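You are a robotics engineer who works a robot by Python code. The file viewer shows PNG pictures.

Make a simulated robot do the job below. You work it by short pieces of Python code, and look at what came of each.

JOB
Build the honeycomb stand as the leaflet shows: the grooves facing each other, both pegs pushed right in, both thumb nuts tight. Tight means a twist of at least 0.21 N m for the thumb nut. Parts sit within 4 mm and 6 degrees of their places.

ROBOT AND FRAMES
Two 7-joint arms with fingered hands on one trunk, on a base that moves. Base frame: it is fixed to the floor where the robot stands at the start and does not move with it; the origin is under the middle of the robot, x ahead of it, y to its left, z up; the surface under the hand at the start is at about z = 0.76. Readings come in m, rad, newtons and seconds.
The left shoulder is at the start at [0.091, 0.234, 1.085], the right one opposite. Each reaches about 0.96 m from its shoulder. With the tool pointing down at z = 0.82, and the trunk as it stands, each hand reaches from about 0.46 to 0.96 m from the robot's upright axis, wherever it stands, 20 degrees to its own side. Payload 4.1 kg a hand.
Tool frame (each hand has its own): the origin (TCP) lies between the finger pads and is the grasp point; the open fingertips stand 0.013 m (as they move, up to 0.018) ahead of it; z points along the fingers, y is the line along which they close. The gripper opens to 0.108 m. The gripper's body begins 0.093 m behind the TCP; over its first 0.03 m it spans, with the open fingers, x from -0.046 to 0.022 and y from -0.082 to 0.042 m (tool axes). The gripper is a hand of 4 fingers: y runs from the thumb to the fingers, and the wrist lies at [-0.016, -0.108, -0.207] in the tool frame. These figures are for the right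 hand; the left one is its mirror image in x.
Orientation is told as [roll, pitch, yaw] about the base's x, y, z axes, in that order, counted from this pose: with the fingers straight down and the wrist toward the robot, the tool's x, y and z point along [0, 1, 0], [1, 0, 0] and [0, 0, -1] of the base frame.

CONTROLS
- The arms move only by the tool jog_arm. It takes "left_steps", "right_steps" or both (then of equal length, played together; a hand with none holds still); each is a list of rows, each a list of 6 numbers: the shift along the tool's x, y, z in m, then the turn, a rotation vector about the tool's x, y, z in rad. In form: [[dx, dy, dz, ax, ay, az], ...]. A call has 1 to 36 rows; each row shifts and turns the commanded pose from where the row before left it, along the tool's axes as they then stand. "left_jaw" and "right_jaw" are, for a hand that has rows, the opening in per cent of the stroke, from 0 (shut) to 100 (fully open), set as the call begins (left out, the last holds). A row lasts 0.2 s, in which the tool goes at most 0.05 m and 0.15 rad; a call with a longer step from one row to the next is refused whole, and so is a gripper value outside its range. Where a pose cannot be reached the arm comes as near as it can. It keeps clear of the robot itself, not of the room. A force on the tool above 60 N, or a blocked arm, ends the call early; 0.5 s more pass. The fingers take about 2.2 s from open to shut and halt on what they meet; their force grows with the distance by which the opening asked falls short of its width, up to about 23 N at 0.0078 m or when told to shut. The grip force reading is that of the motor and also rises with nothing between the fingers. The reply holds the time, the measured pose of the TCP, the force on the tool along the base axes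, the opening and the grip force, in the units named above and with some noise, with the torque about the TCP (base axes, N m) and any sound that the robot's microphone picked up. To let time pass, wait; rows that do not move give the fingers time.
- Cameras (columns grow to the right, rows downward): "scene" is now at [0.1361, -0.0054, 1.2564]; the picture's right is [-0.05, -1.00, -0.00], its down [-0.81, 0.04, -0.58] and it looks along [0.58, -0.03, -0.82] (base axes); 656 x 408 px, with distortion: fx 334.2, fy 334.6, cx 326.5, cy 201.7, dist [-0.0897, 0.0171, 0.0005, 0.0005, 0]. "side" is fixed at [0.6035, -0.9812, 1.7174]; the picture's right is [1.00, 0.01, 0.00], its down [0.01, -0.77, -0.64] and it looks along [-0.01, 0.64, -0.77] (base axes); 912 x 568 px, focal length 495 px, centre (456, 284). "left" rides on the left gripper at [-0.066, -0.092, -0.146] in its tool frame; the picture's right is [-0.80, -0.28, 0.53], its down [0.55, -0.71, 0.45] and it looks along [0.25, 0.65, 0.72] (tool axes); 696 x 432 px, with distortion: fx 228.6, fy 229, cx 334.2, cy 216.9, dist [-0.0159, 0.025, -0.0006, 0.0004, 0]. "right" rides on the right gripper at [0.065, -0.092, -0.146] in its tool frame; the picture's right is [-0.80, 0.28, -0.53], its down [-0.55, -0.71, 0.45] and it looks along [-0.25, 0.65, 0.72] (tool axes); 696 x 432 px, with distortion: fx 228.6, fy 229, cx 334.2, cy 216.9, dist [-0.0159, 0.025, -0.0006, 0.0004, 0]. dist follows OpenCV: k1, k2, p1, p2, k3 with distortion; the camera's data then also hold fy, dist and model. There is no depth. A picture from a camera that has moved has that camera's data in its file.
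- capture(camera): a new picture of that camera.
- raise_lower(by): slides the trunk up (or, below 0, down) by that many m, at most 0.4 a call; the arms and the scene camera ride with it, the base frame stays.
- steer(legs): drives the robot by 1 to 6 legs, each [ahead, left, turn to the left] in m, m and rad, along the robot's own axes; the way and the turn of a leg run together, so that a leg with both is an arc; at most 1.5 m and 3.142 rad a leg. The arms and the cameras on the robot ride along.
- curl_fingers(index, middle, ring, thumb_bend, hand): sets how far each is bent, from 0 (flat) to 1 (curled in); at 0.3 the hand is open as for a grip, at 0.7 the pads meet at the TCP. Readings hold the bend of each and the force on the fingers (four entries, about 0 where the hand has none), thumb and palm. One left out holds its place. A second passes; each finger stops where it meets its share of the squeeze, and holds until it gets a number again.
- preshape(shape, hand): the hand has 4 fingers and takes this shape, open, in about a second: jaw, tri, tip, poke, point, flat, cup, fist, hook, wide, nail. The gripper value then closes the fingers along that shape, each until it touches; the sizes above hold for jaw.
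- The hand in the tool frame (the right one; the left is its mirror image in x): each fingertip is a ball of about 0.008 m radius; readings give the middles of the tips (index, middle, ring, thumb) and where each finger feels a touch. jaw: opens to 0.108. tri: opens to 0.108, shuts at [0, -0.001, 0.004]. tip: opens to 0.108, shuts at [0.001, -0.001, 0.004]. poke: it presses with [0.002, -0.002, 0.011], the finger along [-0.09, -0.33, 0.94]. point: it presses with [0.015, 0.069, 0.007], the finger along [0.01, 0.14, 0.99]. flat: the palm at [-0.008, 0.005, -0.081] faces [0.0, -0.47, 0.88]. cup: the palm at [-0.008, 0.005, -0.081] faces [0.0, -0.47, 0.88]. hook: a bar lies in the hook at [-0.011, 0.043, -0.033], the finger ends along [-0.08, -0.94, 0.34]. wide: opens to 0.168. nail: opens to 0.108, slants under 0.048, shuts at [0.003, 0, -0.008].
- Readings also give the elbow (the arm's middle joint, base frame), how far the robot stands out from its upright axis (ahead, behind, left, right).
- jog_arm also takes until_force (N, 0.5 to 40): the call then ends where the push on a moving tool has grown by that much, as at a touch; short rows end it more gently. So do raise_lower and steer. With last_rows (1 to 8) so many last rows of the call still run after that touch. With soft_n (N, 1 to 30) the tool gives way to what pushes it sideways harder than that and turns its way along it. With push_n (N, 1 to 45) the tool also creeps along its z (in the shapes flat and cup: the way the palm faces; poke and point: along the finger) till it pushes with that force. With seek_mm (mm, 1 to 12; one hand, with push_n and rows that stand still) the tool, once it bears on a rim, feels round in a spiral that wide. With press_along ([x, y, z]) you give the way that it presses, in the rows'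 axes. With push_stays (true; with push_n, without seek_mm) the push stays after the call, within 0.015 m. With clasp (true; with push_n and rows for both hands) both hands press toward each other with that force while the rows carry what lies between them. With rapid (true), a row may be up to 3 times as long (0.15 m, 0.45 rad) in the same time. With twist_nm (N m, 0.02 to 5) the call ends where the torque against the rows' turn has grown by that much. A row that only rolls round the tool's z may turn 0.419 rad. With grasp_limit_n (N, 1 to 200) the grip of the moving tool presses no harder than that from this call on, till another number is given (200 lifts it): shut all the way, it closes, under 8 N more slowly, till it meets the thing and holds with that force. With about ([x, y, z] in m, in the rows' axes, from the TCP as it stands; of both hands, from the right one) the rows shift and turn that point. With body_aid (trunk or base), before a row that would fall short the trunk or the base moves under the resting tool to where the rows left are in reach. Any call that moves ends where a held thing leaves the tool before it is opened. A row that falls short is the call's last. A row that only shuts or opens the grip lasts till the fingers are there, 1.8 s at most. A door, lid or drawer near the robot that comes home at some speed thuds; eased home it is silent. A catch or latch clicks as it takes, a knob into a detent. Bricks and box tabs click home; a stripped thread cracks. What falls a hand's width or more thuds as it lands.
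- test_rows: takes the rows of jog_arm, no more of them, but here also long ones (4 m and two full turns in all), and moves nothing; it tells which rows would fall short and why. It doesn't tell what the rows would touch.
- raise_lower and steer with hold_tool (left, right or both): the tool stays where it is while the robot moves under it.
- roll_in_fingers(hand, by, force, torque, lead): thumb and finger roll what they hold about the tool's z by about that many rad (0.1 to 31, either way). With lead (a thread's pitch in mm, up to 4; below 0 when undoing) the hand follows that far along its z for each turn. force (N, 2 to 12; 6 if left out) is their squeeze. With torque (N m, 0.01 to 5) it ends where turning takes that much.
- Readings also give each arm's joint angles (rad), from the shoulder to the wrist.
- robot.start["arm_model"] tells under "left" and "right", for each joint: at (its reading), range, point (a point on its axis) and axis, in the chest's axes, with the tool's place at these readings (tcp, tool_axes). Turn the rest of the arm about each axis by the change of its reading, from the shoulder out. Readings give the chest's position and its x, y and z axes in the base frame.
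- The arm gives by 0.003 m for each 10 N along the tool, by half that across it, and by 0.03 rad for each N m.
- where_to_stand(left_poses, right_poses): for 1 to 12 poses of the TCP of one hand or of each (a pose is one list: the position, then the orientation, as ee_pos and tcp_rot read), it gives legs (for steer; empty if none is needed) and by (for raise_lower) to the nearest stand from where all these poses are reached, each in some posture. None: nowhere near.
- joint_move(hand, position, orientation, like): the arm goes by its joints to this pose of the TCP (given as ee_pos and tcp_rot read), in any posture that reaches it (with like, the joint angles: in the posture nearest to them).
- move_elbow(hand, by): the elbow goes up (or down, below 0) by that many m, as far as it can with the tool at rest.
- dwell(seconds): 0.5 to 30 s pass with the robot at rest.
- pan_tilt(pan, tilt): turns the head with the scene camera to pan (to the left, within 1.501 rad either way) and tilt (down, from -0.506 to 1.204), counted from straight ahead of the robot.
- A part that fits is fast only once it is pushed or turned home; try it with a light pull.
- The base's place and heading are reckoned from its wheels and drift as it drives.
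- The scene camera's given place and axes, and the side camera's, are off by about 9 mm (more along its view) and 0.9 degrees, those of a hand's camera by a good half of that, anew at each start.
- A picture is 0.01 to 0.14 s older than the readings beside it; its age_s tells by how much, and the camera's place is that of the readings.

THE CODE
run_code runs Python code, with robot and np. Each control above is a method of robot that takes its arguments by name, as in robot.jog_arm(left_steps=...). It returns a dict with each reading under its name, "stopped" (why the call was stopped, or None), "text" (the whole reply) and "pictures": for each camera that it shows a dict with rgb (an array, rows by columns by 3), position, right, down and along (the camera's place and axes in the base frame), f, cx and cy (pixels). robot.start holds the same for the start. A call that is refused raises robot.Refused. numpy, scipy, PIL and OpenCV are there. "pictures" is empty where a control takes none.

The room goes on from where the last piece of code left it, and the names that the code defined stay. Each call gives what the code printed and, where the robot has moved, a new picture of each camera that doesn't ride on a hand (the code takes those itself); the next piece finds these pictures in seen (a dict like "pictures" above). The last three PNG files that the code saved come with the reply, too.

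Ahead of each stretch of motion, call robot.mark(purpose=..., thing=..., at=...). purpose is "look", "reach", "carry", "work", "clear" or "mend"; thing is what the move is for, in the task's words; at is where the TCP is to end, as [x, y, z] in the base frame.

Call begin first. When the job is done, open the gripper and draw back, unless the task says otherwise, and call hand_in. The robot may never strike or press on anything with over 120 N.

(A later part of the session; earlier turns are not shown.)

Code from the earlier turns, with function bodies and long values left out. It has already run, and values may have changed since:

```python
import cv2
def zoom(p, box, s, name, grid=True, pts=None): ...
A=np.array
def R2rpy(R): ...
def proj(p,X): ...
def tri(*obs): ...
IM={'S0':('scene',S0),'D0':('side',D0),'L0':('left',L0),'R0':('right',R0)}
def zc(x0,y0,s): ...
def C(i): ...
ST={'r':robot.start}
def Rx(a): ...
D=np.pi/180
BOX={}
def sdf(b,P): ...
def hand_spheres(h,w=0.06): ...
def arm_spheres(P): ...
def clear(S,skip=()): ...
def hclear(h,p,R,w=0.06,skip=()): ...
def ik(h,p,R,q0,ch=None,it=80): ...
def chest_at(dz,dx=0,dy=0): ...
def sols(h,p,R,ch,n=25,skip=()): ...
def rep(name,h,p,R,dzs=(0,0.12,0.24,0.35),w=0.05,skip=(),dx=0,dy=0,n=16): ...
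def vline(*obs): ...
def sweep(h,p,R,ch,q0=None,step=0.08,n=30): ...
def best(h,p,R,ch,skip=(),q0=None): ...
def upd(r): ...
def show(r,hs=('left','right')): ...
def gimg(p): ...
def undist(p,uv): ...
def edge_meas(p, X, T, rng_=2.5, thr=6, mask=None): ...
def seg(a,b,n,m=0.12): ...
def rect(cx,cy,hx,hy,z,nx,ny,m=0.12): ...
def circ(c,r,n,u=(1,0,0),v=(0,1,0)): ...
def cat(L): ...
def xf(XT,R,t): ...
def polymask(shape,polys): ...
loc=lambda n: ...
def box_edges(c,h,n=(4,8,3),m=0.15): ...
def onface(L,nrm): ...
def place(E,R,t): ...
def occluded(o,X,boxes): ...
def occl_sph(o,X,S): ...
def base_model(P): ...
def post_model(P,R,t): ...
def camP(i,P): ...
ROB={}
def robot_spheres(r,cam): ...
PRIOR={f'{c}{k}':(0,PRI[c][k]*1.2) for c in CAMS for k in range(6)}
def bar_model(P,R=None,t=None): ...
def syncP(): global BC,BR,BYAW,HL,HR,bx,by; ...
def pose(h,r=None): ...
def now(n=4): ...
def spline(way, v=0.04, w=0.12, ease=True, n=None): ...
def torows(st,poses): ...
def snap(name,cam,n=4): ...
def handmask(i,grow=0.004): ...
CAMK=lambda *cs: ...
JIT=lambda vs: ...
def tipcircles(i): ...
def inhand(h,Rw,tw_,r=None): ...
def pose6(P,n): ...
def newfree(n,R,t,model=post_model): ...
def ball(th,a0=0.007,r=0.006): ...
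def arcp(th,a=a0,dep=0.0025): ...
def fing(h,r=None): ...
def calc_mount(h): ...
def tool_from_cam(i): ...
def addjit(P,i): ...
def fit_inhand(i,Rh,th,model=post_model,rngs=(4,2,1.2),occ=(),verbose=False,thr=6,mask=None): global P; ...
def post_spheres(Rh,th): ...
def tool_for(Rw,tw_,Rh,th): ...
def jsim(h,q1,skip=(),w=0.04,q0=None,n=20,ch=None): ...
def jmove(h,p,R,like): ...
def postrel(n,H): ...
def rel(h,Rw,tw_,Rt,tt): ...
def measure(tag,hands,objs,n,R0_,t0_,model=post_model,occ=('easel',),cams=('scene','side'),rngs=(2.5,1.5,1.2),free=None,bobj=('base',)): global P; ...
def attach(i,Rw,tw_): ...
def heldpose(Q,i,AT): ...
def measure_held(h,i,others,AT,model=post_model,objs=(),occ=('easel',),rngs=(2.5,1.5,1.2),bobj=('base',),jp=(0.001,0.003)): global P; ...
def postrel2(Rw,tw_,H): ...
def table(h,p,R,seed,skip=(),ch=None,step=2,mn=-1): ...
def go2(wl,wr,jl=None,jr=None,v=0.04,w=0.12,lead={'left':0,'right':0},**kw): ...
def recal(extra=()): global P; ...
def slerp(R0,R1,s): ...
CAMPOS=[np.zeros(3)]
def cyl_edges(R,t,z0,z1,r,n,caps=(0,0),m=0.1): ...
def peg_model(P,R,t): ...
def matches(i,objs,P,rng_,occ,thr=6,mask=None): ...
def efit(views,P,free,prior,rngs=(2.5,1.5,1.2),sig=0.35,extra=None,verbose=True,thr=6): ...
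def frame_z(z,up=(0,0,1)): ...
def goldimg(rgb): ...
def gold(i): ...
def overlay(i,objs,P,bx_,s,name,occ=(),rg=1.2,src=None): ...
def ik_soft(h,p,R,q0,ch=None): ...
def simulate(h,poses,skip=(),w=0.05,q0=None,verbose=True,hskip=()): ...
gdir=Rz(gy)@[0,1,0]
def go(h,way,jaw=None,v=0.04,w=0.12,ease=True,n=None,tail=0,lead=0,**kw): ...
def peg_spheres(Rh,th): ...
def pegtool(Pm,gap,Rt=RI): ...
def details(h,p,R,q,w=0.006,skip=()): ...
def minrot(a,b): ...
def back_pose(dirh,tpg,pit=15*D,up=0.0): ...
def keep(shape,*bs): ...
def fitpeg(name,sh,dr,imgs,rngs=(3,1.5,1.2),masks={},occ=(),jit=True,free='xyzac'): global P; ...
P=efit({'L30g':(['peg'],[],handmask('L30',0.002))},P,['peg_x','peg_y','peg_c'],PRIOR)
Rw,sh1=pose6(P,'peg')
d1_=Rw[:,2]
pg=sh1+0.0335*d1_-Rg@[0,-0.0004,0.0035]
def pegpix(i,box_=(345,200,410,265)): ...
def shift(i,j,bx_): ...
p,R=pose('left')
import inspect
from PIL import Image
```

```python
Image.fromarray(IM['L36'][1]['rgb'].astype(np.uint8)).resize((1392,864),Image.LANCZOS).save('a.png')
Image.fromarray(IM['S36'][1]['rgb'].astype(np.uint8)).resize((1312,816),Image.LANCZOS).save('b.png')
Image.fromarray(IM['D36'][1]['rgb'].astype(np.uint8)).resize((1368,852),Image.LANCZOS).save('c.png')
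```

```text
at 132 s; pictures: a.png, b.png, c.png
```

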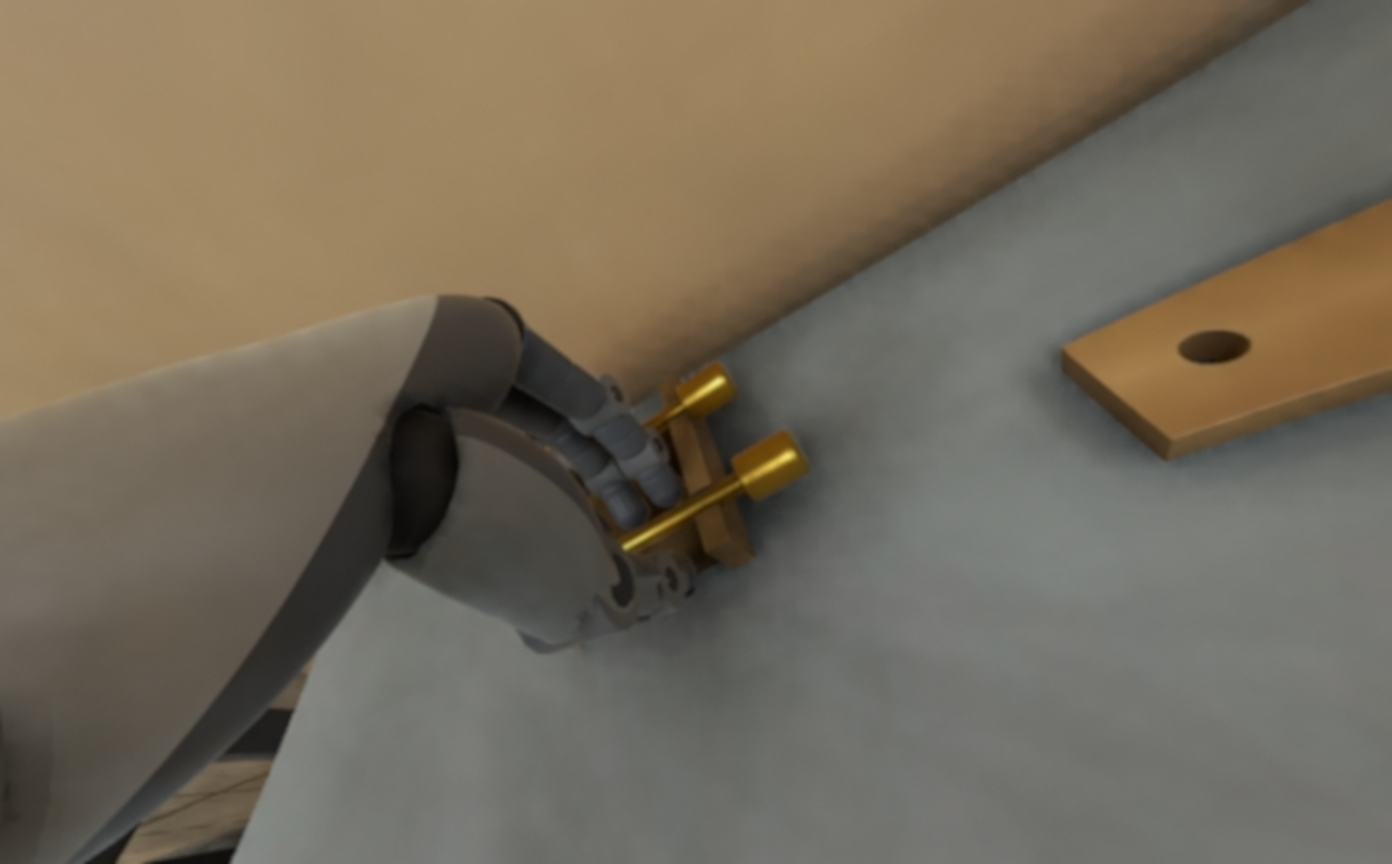

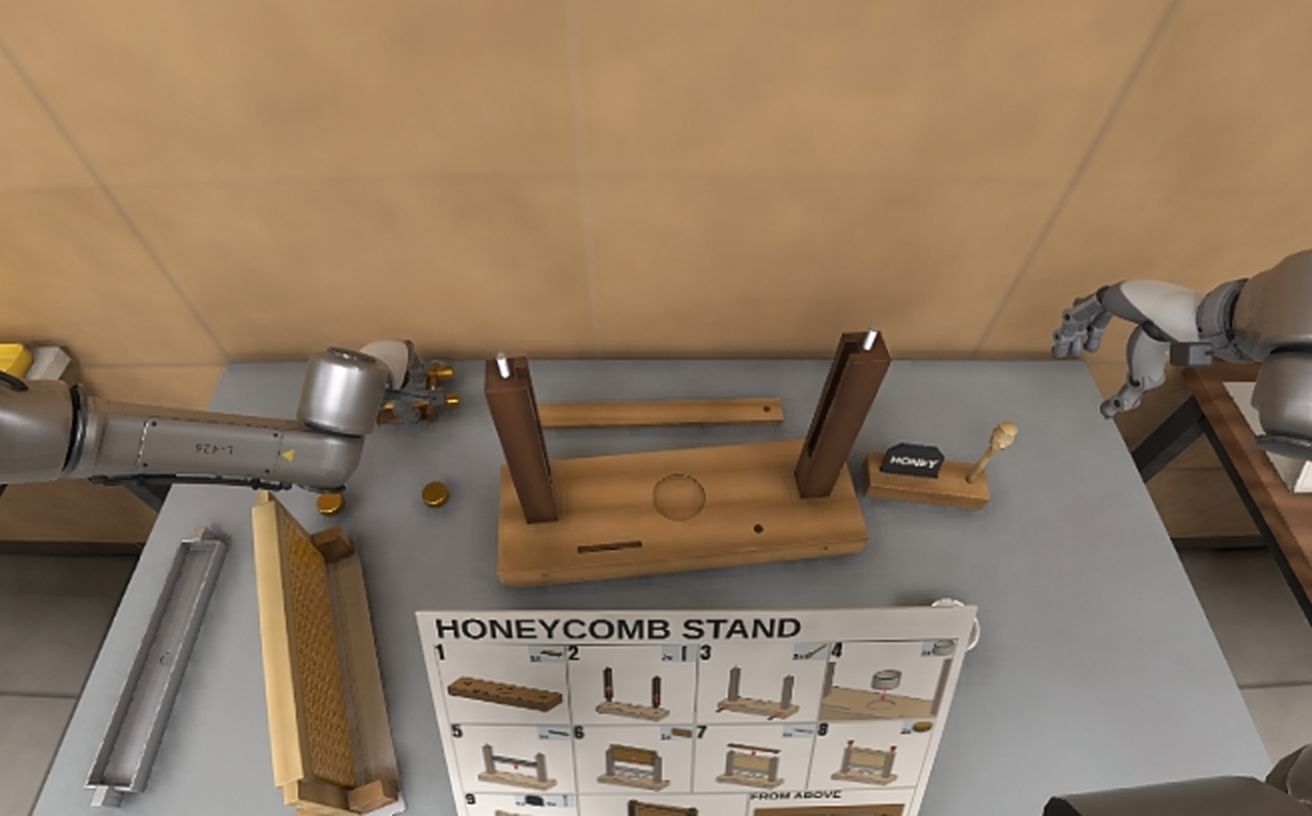

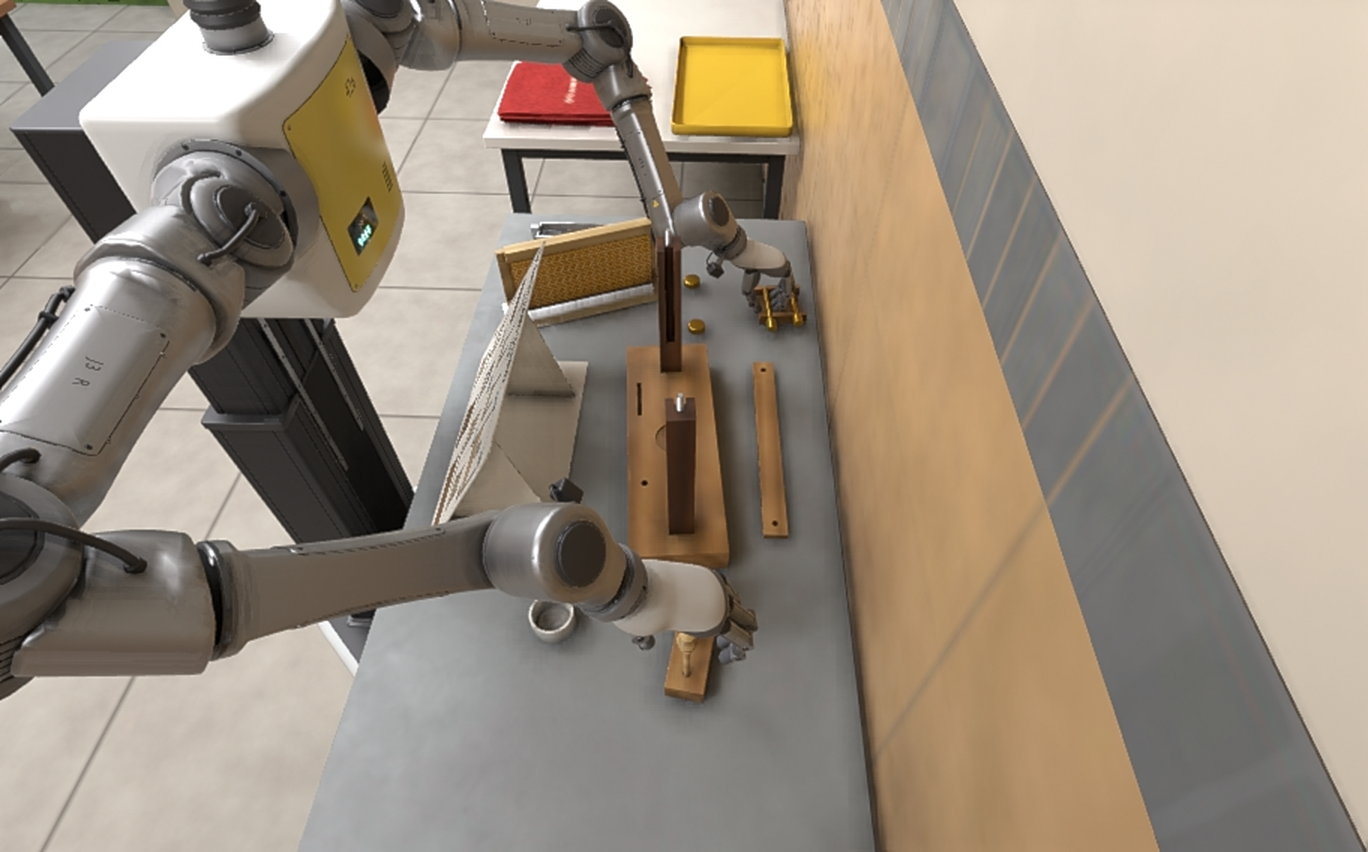

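```python
seen_=set()
for k,r in ROB.items():
    for h in ('left','right'):
        key=(h,r[h+'_shape'],tuple(r[h+'_bend']))
        if key not in seen_:
            seen_.add(key); print(k,key,r[h+'_fingertips'],r[h+'_gripper_width'])
shN,dN=fitpeg('pegN',A([0.752,0.061,0.779]),gdir,['L36','D36'])
print(P['gl'],P['ghl'],P['gr'],P['ghr'])
p,R=pose('left'); print('peg shoulder in tool',R.T@(shN-p),'dir',R.T@dN)
overlay('L36',['pegN'],P,(280,160,430,310),6,'a.png')
```

```text
D0 ('left', 'jaw', (0.3, 0.3, 0.3, 0.3)) [[-0.0096, 0.0606, 0.0036], [0.0103, 0.0627, 0.0038], [0.0278, 0.0618, -0.0006], [0.0067, -0.0608, 0.0018]] 0.1075
D0 ('right', 'jaw', (0.3, 0.3, 0.3, 0.3)) [[0.0088, 0.0602, 0.0034], [-0.01, 0.0616, 0.0037], [-0.0285, 0.0612, 0.0002], [-0.0069, -0.0601, 0.002]] 0.1075
R3 ('right', 'tri', (0.48, 0.48, 0.95, 0.48)) [[0.0098, 0.0384, 0.0047], [-0.01, 0.0383, 0.004], [-0.0279, -0.0075, -0.0597], [-0.0037, -0.0381, 0.0024]] 0.06
R5 ('right', 'tri', (0.6, 0.6, 0.98, 0.57)) [[0.0089, 0.0217, 0.0037], [-0.01, 0.0216, 0.0039], [-0.0275, -0.008, -0.0654], [-0.0018, -0.0256, 0.003]] 0.0289
R6 ('right', 'tri', (0.66, 0.68, 0.95, 0.67)) [[0.0094, 0.013, 0.0042], [-0.0089, 0.0097, 0.0041], [-0.027, -0.0069, -0.0602], [-0.0004, -0.0132, 0.003]] 0.0075
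R7 ('right', 'poke', (0.71, 0.93, 0.95, 1.0)) [[0.0034, -0.0014, 0.0025], [-0.0096, -0.0043, -0.0516], [-0.0266, -0.0076, -0.0601], [0.0057, -0.0035, -0.044]] 0.0
R8 ('right', 'poke', (0.69, 0.93, 0.95, 1.0)) [[0.0018, 0.0041, 0.0039], [-0.0096, -0.0043, -0.0516], [-0.0266, -0.0076, -0.0601], [0.0057, -0.0035, -0.044]] 0.0
R10 ('right', 'jaw', (0.58, 0.58, 0.59, 0.59)) [[0.0077, 0.0241, 0.0039], [-0.0101, 0.0234, 0.0038], [-0.0273, 0.0228, 0.0004], [-0.0013, -0.0235, 0.0032]] 0.0311
R11 ('right', 'jaw', (0.58, 0.58, 0.59, 0.6)) [[0.0077, 0.0241, 0.0039], [-0.0101, 0.0234, 0.0038], [-0.0273, 0.0228, 0.0004], [-0.0025, -0.0241, 0.0025]] 0.03
R14 ('right', 'jaw', (0.59, 0.58, 0.59, 0.6)) [[0.0086, 0.0235, 0.0046], [-0.0101, 0.0234, 0.0038], [-0.0273, 0.0228, 0.0004], [-0.0022, -0.0235, 0.004]] 0.0296
R15 ('right', 'jaw', (0.59, 0.58, 0.59, 0.59)) [[0.0086, 0.0235, 0.0046], [-0.0101, 0.0234, 0.0038], [-0.0273, 0.0228, 0.0004], [-0.0019, -0.0243, 0.0029]] 0.0311
L17 ('left', 'jaw', (0.52, 0.52, 0.51, 0.52)) [[-0.0079, 0.0326, 0.0035], [0.0103, 0.0324, 0.0043], [0.0267, 0.0326, -0.0004], [0.0027, -0.0332, 0.0036]] 0.0494
L17 ('right', 'jaw', (0.47, 0.47, 0.47, 0.48)) [[0.0091, 0.0383, 0.0041], [-0.0089, 0.0397, 0.0042], [-0.0275, 0.0388, -0.0006], [-0.0037, -0.0398, 0.0024]] 0.0619
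L18 ('left', 'jaw', (0.59, 0.59, 0.59, 0.58)) [[-0.0091, 0.0235, 0.0036], [0.0093, 0.0227, 0.0039], [0.0269, 0.0231, -0.0003], [0.0016, -0.0253, 0.0022]] 0.0317
L19 ('left', 'jaw', (0.59, 0.59, 0.6, 0.58)) [[-0.0091, 0.0235, 0.0036], [0.0093, 0.0227, 0.0039], [0.0267, 0.022, -0.0007], [0.0016, -0.0253, 0.0022]] 0.0326
L20 ('left', 'jaw', (0.59, 0.59, 0.6, 0.57)) [[-0.0091, 0.0235, 0.0036], [0.0093, 0.0227, 0.0039], [0.0267, 0.022, -0.0007], [0.0016, -0.0253, 0.0022]] 0.0325
L22 ('left', 'jaw', (0.59, 0.59, 0.59, 0.57)) [[-0.0082, 0.0231, 0.0037], [0.0093, 0.0227, 0.0039], [0.0272, 0.0225, -0.0004], [0.0016, -0.0253, 0.0022]] 0.0318
L23 ('left', 'tri', (0.64, 0.64, 0.95, 0.64)) [[-0.0087, 0.0149, 0.0043], [0.009, 0.0148, 0.0042], [0.0268, -0.0078, -0.0592], [-0.0003, -0.0159, 0.0025]] 0.0148
L24 ('left', 'tri', (0.69, 0.69, 1.0, 0.68)) [[-0.0088, 0.0091, 0.0043], [0.0102, 0.0089, 0.0039], [0.0268, -0.0051, -0.0714], [-0.0008, -0.0108, 0.0022]] 0.004
L26 ('left', 'tri', (0.68, 0.7, 1.0, 0.68)) [[-0.0086, 0.0088, 0.0068], [0.0105, 0.0068, 0.0035], [0.0268, -0.0051, -0.0714], [-0.0008, -0.0083, 0.0024]] 0.0046
L27 ('left', 'tri', (0.7, 0.71, 1.0, 0.71)) [[-0.0106, 0.0059, 0.0049], [0.0096, 0.0037, 0.0031], [0.0268, -0.0051, -0.0714], [-0.0011, -0.0075, 0.0033]] 0.0
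L29 ('left', 'tri', (0.59, 0.6, 0.95, 0.61)) [[-0.0098, 0.0222, 0.005], [0.01, 0.021, 0.0037], [0.0269, -0.0076, -0.0601], [0.0011, -0.0221, 0.0036]] 0.0259
L30 ('left', 'jaw', (0.3, 0.31, 0.36, 0.33)) [[-0.0089, 0.0605, 0.0043], [0.01, 0.0608, 0.0053], [0.0284, 0.0534, 0.0026], [0.0076, -0.0609, 0.002]] 0.1045
L31 ('left', 'jaw', (0.65, 0.64, 0.64, 0.65)) [[-0.0079, 0.0148, 0.0042], [0.01, 0.0156, 0.0043], [0.0272, 0.016, 0.0003], [-0.0005, -0.0164, 0.0033]] 0.0144
L32 ('left', 'jaw', (0.7, 0.7, 0.71, 0.72)) [[-0.0078, 0.0072, 0.004], [0.01, 0.0057, 0.0038], [0.027, 0.0039, 0.0002], [-0.0019, -0.0046, 0.0029]] 0.0012
L35 ('left', 'jaw', (0.63, 0.63, 0.64, 0.63)) [[-0.0092, 0.0177, 0.0045], [0.0097, 0.0174, 0.0037], [0.0276, 0.018, -0.0002], [0.0002, -0.0169, 0.0028]] 0.0182
{'L36g': (32, 0.14), 'D36g': (41, 0.38)}
pegN_x=0.7503(0.3) pegN_y=0.0603(0.1) pegN_z=0.7805(0.4) pegN_a=-0.0416(8.8) pegN_b=-0.0025(99.9) pegN_c=-0.0239(5.8)
pegN shoulder [0.7503 0.0603 0.7805] dir [-0.035   0.9985 -0.0416]
0.099 0.023 0.0033 0.0078
peg shoulder in tool [-0.0382 -0.004   0.0006] dir [0.9932 0.0937 0.0697]
at 132 s; pictures: a.png
```

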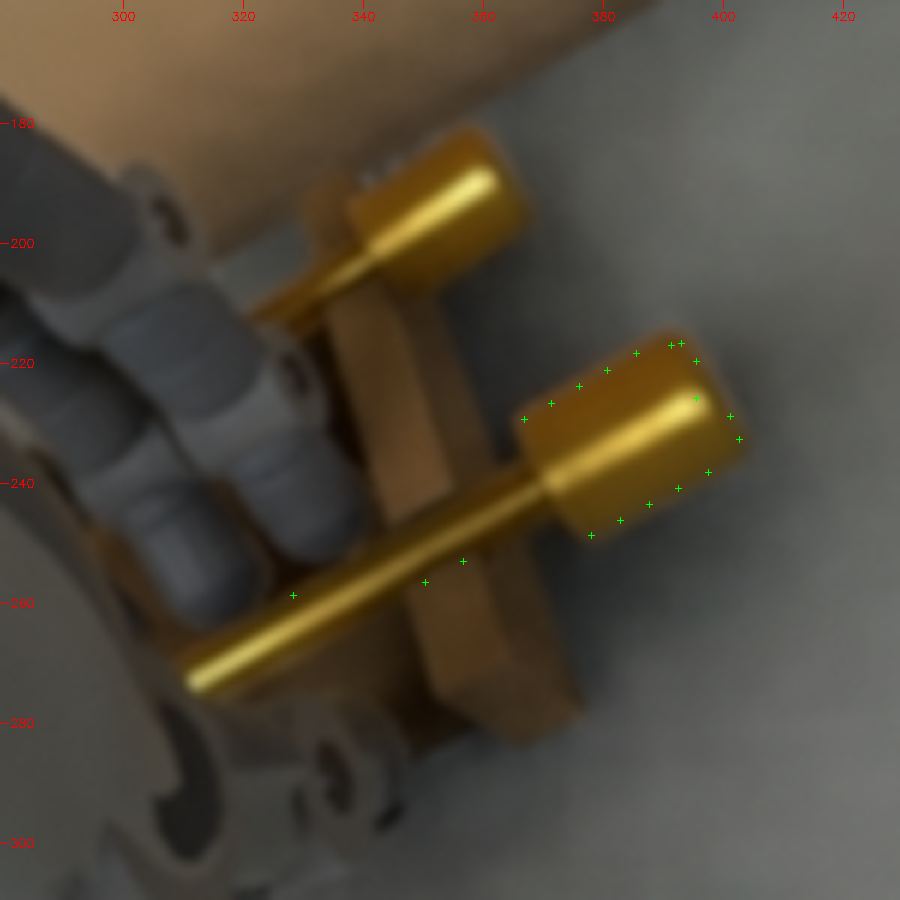

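```python
ks=newfree('pegN',frame_z(gdir),A([0.7505,0.0605,0.779]),peg_model)
PRIOR['pegN_a']=(0,0.004); PRIOR['pegN_b']=(0,0.004); PRIOR['pegN_c']=(0,0.012); PRIOR['pegN_z']=(0.779,0.001)
V={'L36g':(['pegN'],[],handmask('L36',0.0)),'D36g':(['pegN'],[],None)}
ROB.pop('L36g',None)
Q=efit(V,P,ks,PRIOR,rngs=(4,2,1.2)); P=Q
Rw,shN=pose6(P,'pegN'); dN=Rw[:,2]
for nm,(p,R) in (('read',pose('left')),('cam',tool_from_cam('L36'))): print(nm,p,'shoulder in tool',R.T@(shN-p),'dir',R.T@dN)
q=C('L36'); CAMPOS[0]=q['position']; X=peg_model(P,Rw,shN)[0][:,:3]
p,R=tool_from_cam('L36'); tips=p+A(ROB['L36']['left_fingertips'])@R.T
zoom(IM['L36'][1],(280,160,430,310),6,'a.png',pts=np.r_[proj(q,X),proj(q,tips)])
zoom(IM['L36g'][1],(280,160,430,310),6,'b.png',pts=proj(q,X))
q=C('D36'); CAMPOS[0]=q['position']; X=peg_model(P,Rw,shN)[0][:,:3]
zoom(IM['D36'][1],(485,170,555,230),14,'c.png',pts=proj(q,X[::3]))
```

```text
{'L36g': (35, 0.17), 'D36g': (40, 0.49)}
pegN_x=0.7507(0.3) pegN_y=0.0603(0.1) pegN_z=0.7800(0.4) pegN_a=-0.0024(3.6) pegN_b=-0.0001(4.0) pegN_c=-0.0002(3.4)
read [0.749  0.0987 0.7822] shoulder in tool [-0.0383 -0.0036  0.0012] dir [0.9969 0.0736 0.0287]
cam [0.7483 0.0989 0.7817] shoulder in tool [-0.0386 -0.003   0.0008] dir [0.9968 0.0753 0.0276]
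at 132 s; pictures: a.png, b.png, c.png
```

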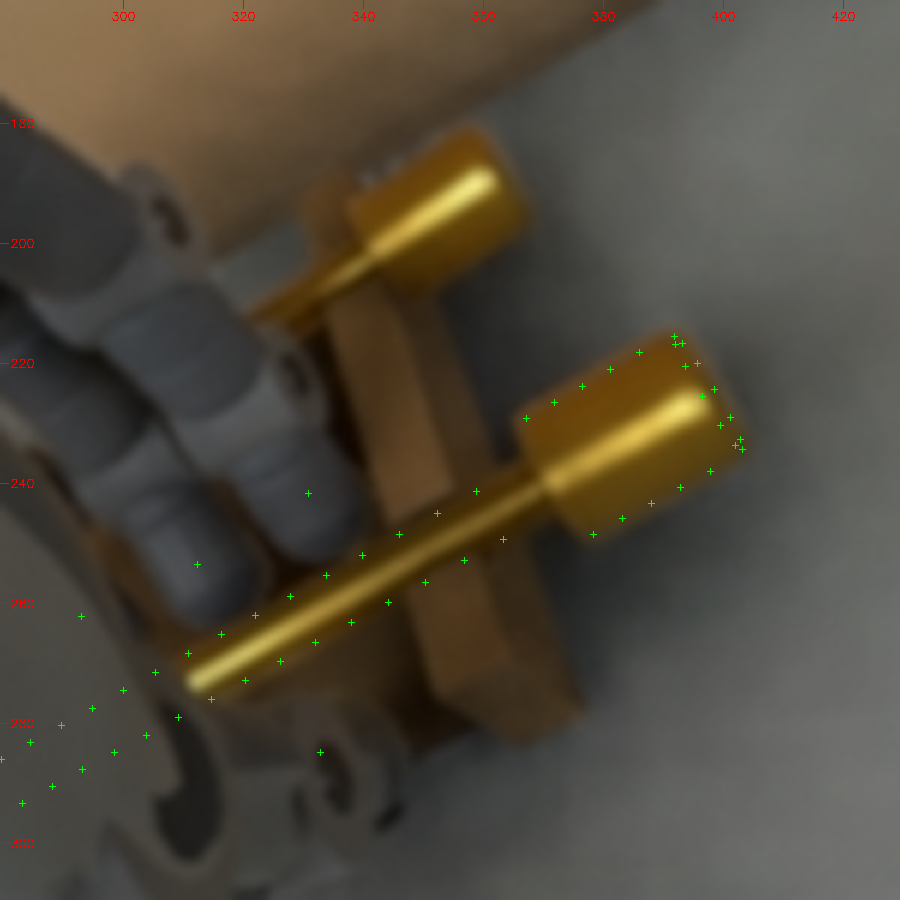

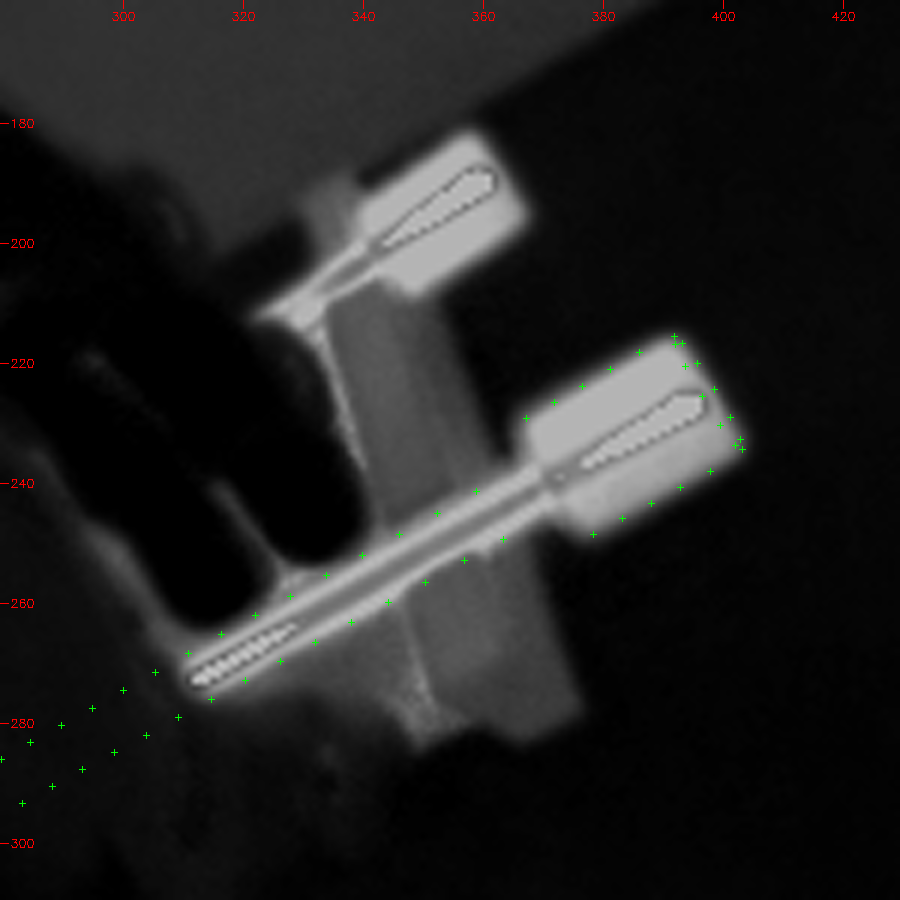

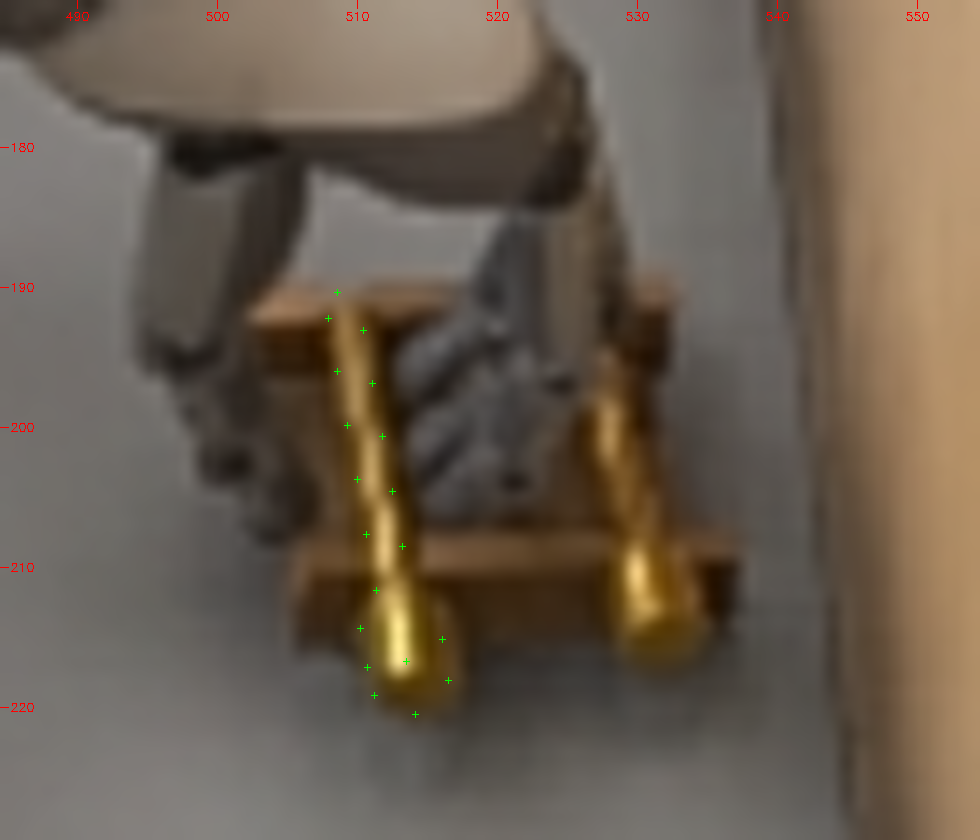

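```python
p,R=tool_from_cam('L36'); pr,Rr=pose('left')
dl=R.T@dN
# rotate the hand so that its x lies along the peg
Q=minrot(R[:,0],dN) if 'minrot' in globals() else None
Rg2=Q@Rr
ax0=shN+dN*0.0385            # point of the shaft to pinch
pg2=ax0-Rg2@A([0,0,0.0015])+(pr-p)
print(pg2,pr,R2rpy(Rg2)/D)
robot.mark(purpose='mend',thing='peg',at=list(map(float,pg2)))
r=go('left',[(pg2+[0,0,0.009],Rg2)],v=0.005)
r=upd(robot.curl_fingers(ring=0.75,hand='left')); fing('left'); print(r['left_bend'],r['left_fingertips'],r['left_finger forces'])
snap('L37','left'); zoom(IM['L37'][1],(260,160,430,330),5,'a.png',pts=tipcircles('L37'))
```

```text
[0.7489 0.0986 0.7818] [0.749  0.0987 0.7822] [-0.0827 -4.8935  3.2924]
  go left 4 rows; stopped None err [-0.1 -0.1 -1. ] [-0.1  0.   0.1] F [-0.4, 0.4, 0.5] w 0.0182 q [0.974, 0.967, -1.782, 1.581, 0.091, -0.709, 1.932] elb [0.4285, 0.3027, 1.1932]  clr (0.066, 'comb0')
   tips [[-0.0092, 0.0177, 0.0045], [0.0097, 0.0174, 0.0037], [0.0279, 0.002, -0.0069], [-0.0003, -0.0177, 0.0028]] 
   touch None ff [0.1, 0.1, 0.0, 0.1, 0.1, 0.0] w 0.0203 g 0.0 F [-0.12, -0.06, 0.03] T [0.02, -0.02, 0.01]
[0.63, 0.63, 0.73, 0.63] [[-0.0092, 0.0177, 0.0045], [0.0097, 0.0174, 0.0037], [0.0279, 0.002, -0.0069], [-0.0003, -0.0177, 0.0028]] [0.1, 0.1, 0.0, 0.1, 0.1, 0.0]
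at 135 s; pictures: scene, side, a.png
```

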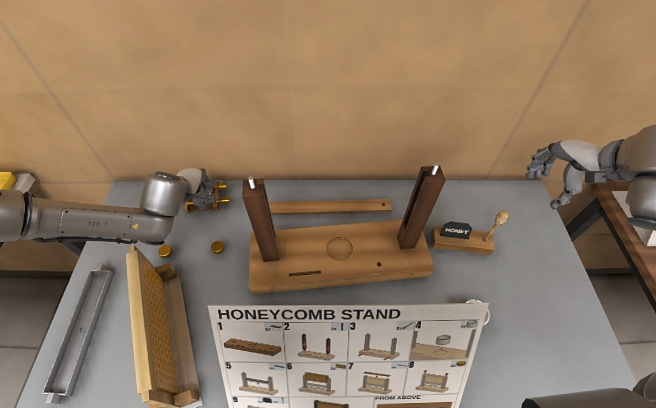

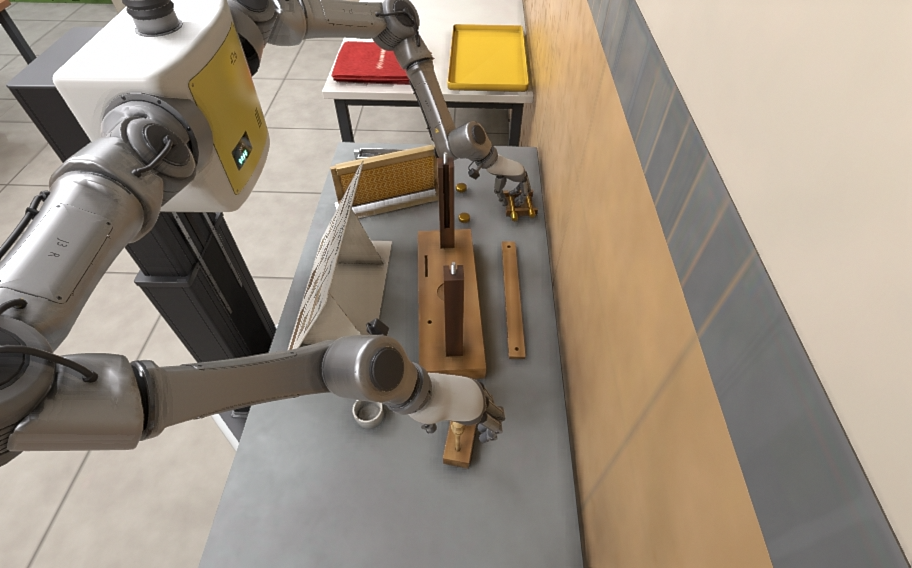

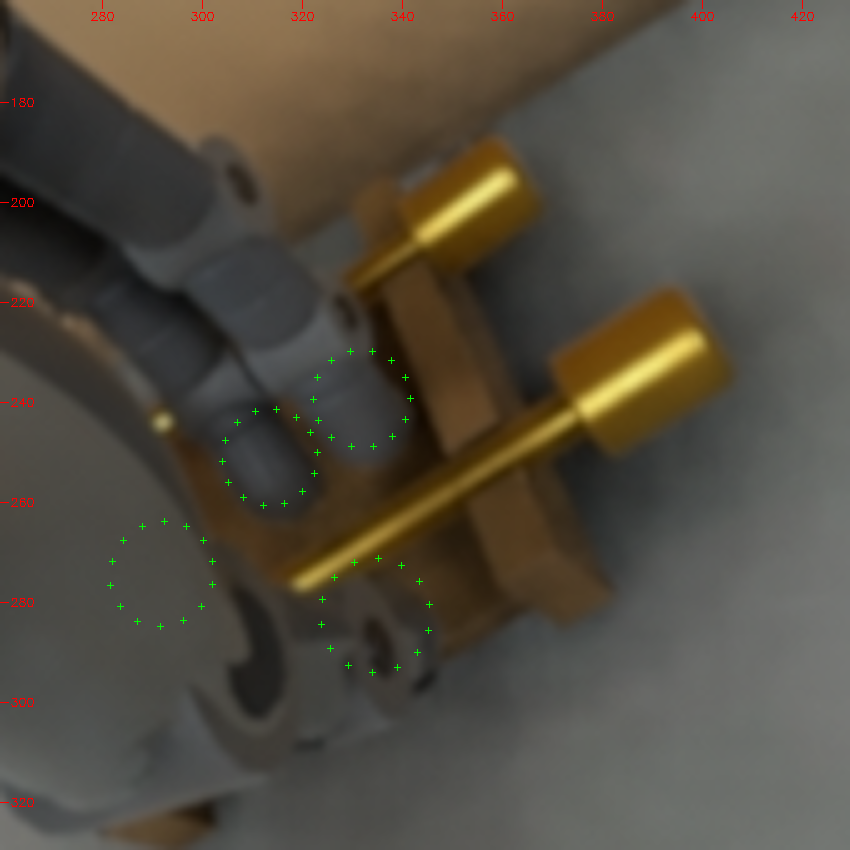

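```python
r=upd(robot.curl_fingers(ring=0.775,hand='left')); print(r['left_bend'],r['left_fingertips'],r['left_finger forces'])
```

```text
[0.63, 0.63, 0.77, 0.63] [[-0.0092, 0.0177, 0.0045], [0.0097, 0.0174, 0.0037], [0.0272, -0.0071, -0.0141], [-0.0003, -0.0177, 0.0028]] [0.0, 0.0, 0.1, 0.1, 0.0, 0.0]
at 136 s; pictures: scene, side
```

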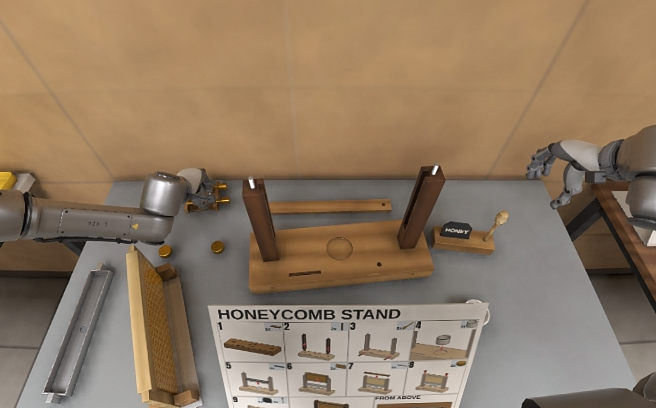

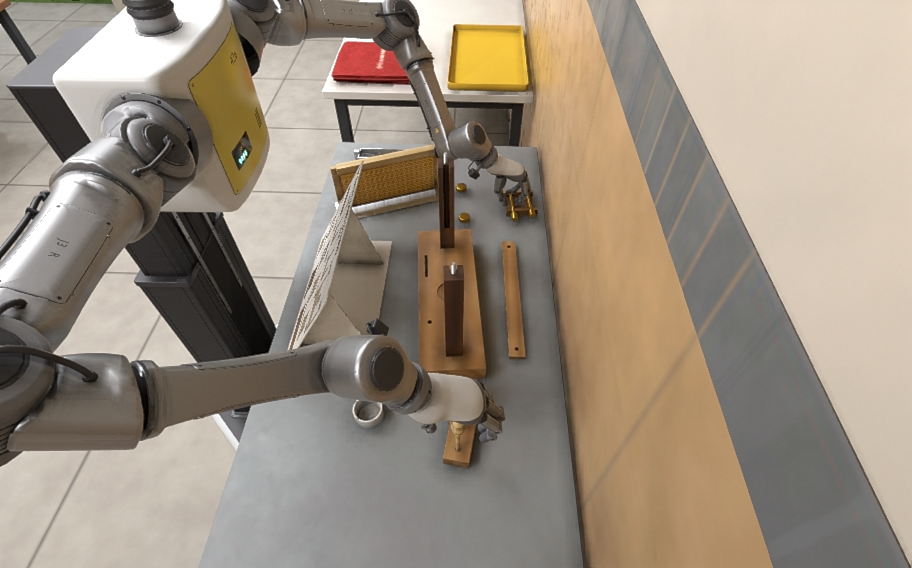

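```python
robot.mark(purpose='reach',thing='peg',at=list(map(float,pg2)))
r=go('left',[(pg2,Rg2)],v=0.004,tail=1); fing('left')
snap('L38','left')
r=upd(robot.curl_fingers(index=0.705,middle=0.705,thumb_bend=0.705,hand='left')); print(r['left_bend']); fing('left')
snap('L39','left')
a=IM['L38'][1]['rgb'][170:320,270:420]; b=IM['L39'][1]['rgb'][170:320,270:420]
Image.fromarray(cv2.resize(np.hstack([a,b]),None,fx=5,fy=5,interpolation=cv2.INTER_CUBIC)).save('a.png')
```

```text
go left 6 rows; stopped None err [-0.8  0.6  1. ] [-0. -0.  0.] F [-0.7, -1.0, -0.5] w 0.0203 q [0.97, 0.953, -1.796, 1.559, 0.075, -0.698, 1.955] elb [0.4295, 0.3001, 1.1863]  clr (0.061, 'comb0')
   tips [[-0.0092, 0.0177, 0.0045], [0.0097, 0.0174, 0.0037], [0.0272, -0.0071, -0.0141], [-0.0003, -0.0177, 0.0028]] 
   touch None ff [0.0, 0.0, 0.0, 0.0, 0.0, 0.0] w 0.0203 g 0.0 F [-0.7, -1.0, -0.5] T [0.02, -0.01, -0.02]
[0.66, 0.66, 0.77, 0.7]
   tips [[-0.0099, 0.0122, 0.0051], [0.0105, 0.0121, 0.0058], [0.0272, -0.0071, -0.0141], [-0.0009, -0.0099, 0.004]] 
   touch [[-0.0136, 0.01, 0.0044], [0.0099, 0.005, 0.0037], None, [-0.0011, -0.0041, 0.0039]] ff [1.4, 1.0, 0.1, 0.0, 1.5, 0.0] w 0.0086 g 2.8 F [0.17, 0.19, 0.21] T [0.0, 0.02, -0.03]
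at 138 s; pictures: scene, side, a.png
```

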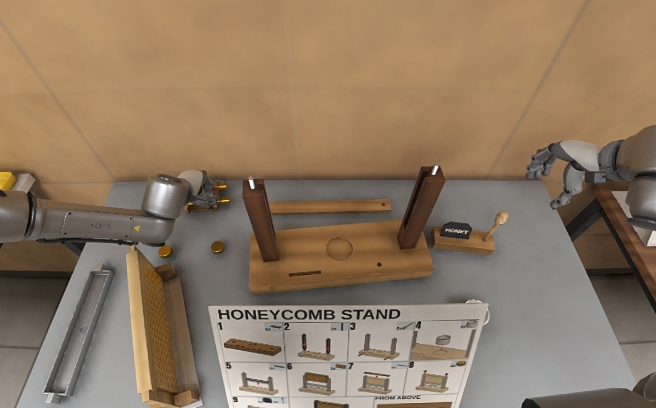

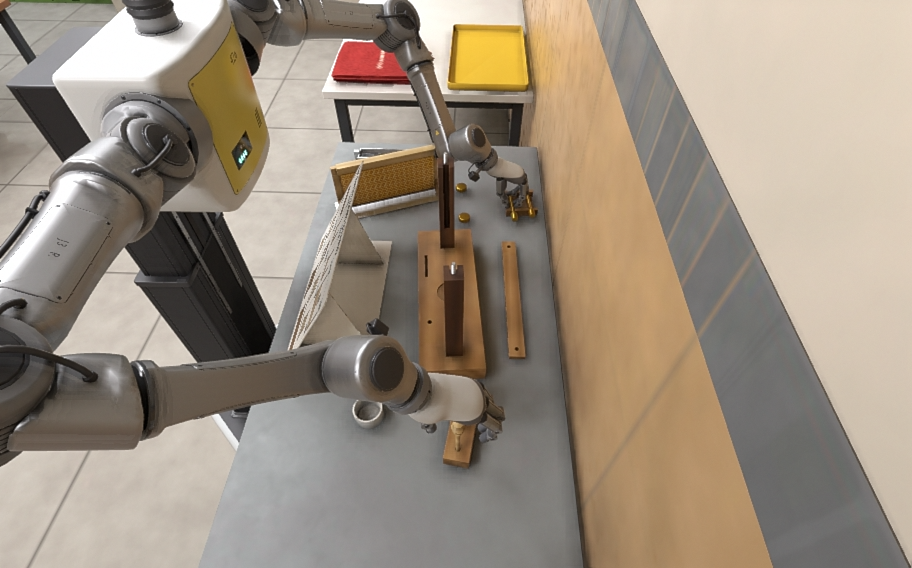

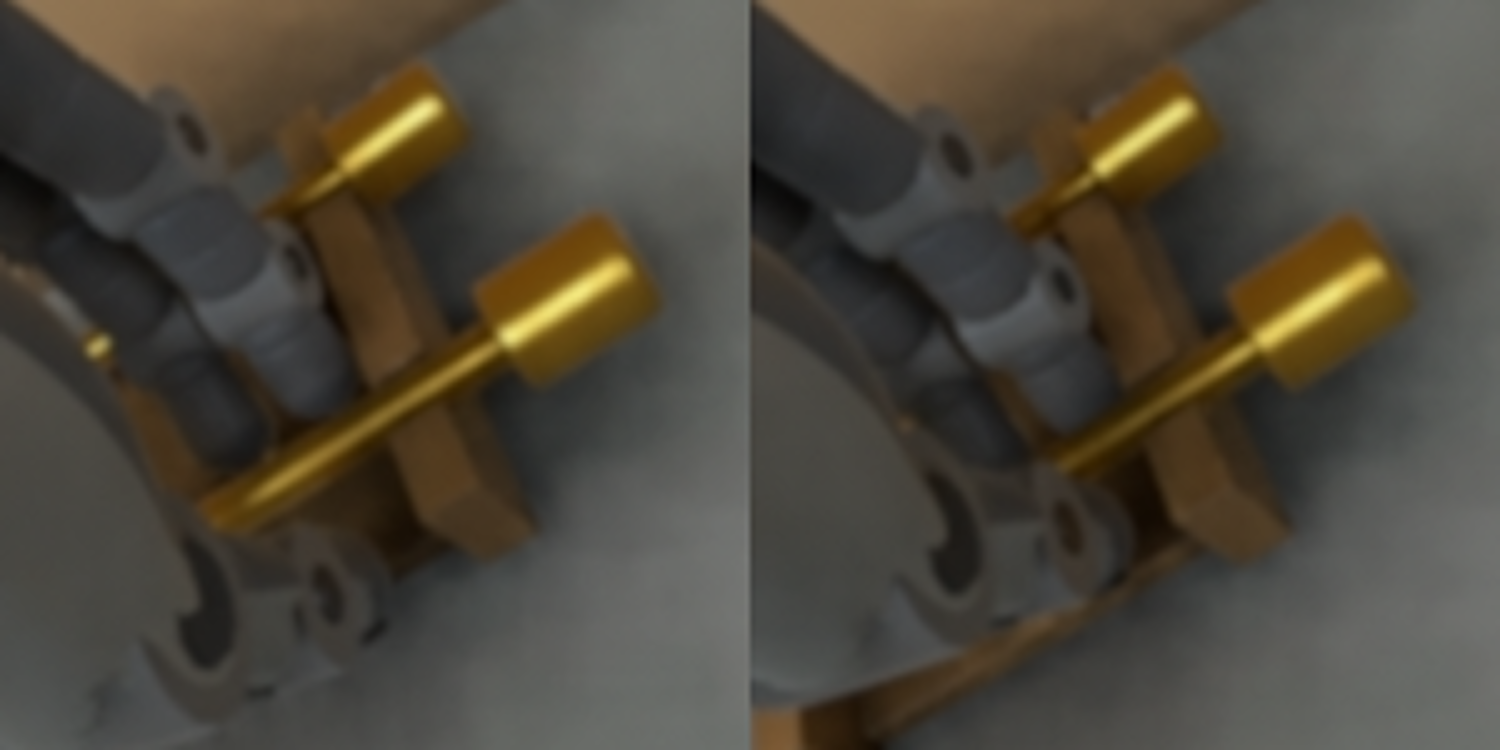

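```python
p,R=pose('left'); print(p)
r=upd(robot.jog_arm(left_steps=[[0.0008,0,0.0008,0,0,0],[0.0008,0,0.0007,0,0,0],[0]*6,[0]*6])); print(r['left_ee_pos'],r['left_bend']); fing('left')
snap('L40','left')
a=IM['L39'][1]['rgb'][170:320,270:420]; b=IM['L40'][1]['rgb'][170:320,270:420]
Image.fromarray(cv2.resize(np.hstack([a,b]),None,fx=5,fy=5,interpolation=cv2.INTER_CUBIC)).save('a.png')
```

```text
[0.7484 0.0993 0.7832]
[0.7476, 0.1013, 0.7821] [0.66, 0.66, 0.77, 0.7]
   tips [[-0.0099, 0.0122, 0.0051], [0.0083, 0.0113, 0.0058], [0.0272, -0.0071, -0.0141], [-0.0006, -0.0092, 0.0021]] 
   touch [[-0.0104, 0.0052, 0.0041], [0.0083, 0.0054, 0.0048], None, [-0.0002, -0.0019, 0.0039]] ff [1.3, 1.7, 0.0, 0.0, 3.3, 0.1] w 0.0076 g 3.1 F [0.03, -0.24, 1.35] T [0.01, -0.01, -0.01]
at 139 s; pictures: scene, side, a.png
```

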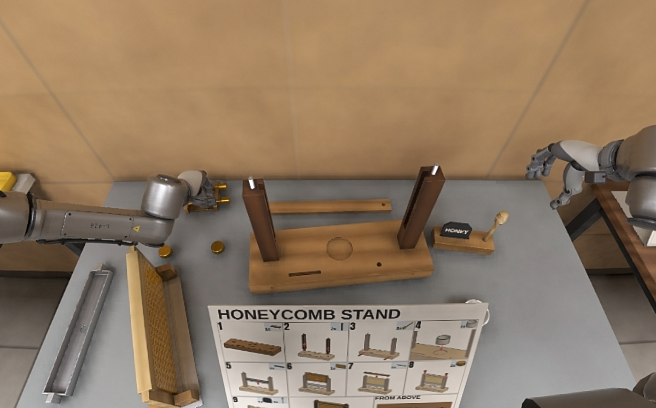

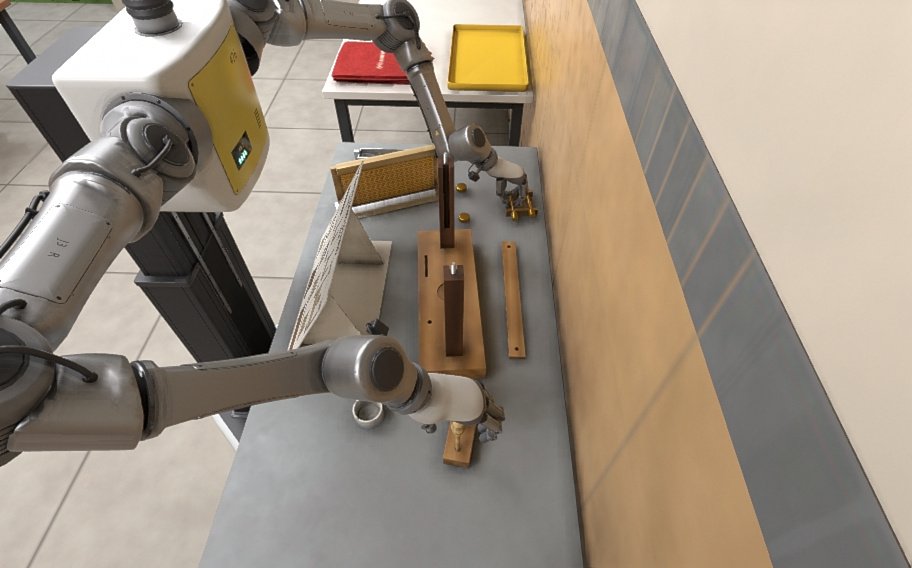

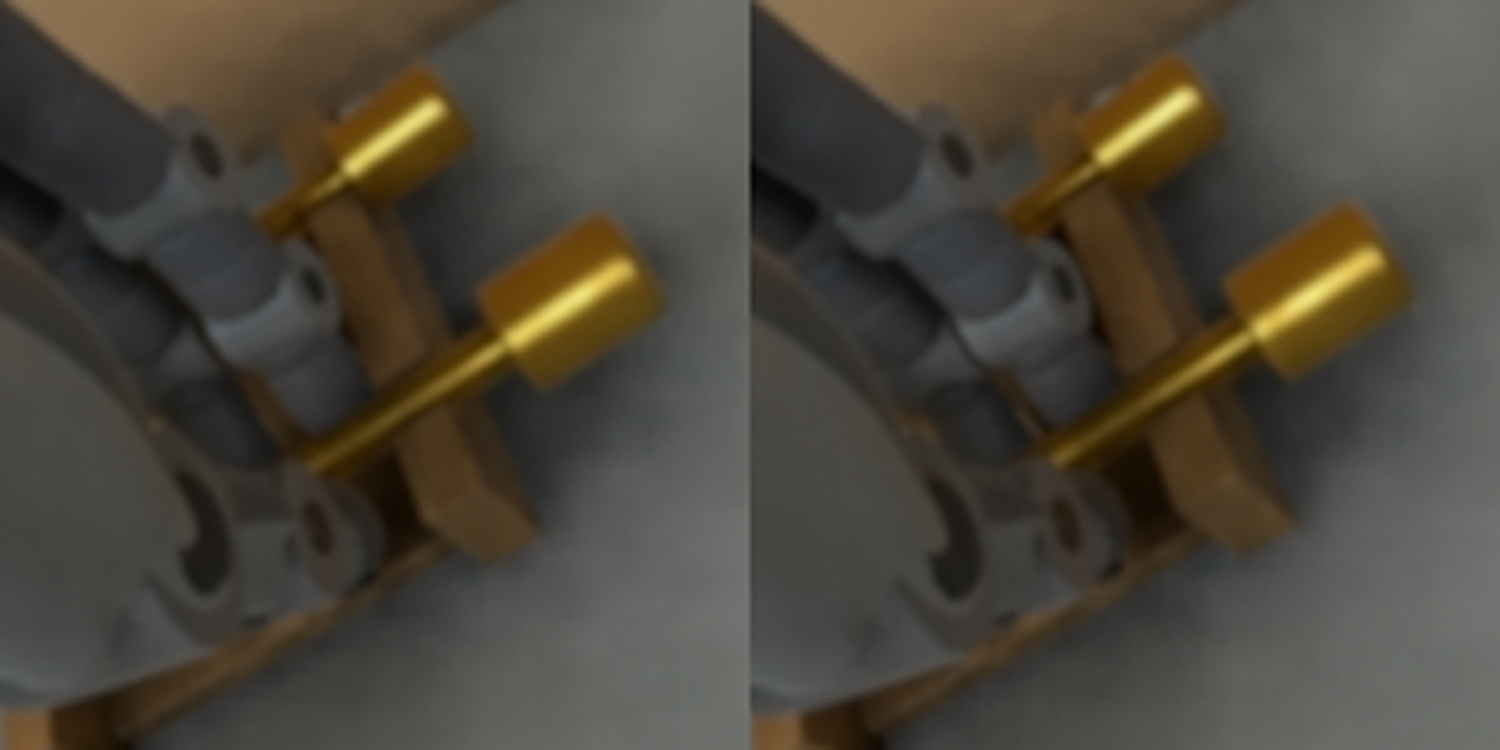

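```python
g=IM['L40'][1]['rgb'].astype(np.float32); g=np.clip((g/255)**0.6*255*1.5,0,255).astype(np.uint8)
zoom(g,(270,240,400,340),9,'a.png')
g=IM['L37'][1]['rgb'].astype(np.float32); g=np.clip((g/255)**0.6*255*1.5,0,255).astype(np.uint8)
zoom(g,(270,230,400,340),9,'b.png')
print([k for k in IM if k[0]=='L' and not k.endswith('g')])
```

```text
['L0', 'L1', 'L2', 'L14', 'L17', 'L18', 'L19', 'L20', 'L21', 'L22', 'L23', 'L24', 'L25', 'L26', 'L27', 'L28', 'L29', 'L30', 'L31', 'L32', 'L33', 'L34', 'L35', 'L36', 'L37', 'L38', 'L39', 'L40']
at 139 s; pictures: a.png, b.png
```

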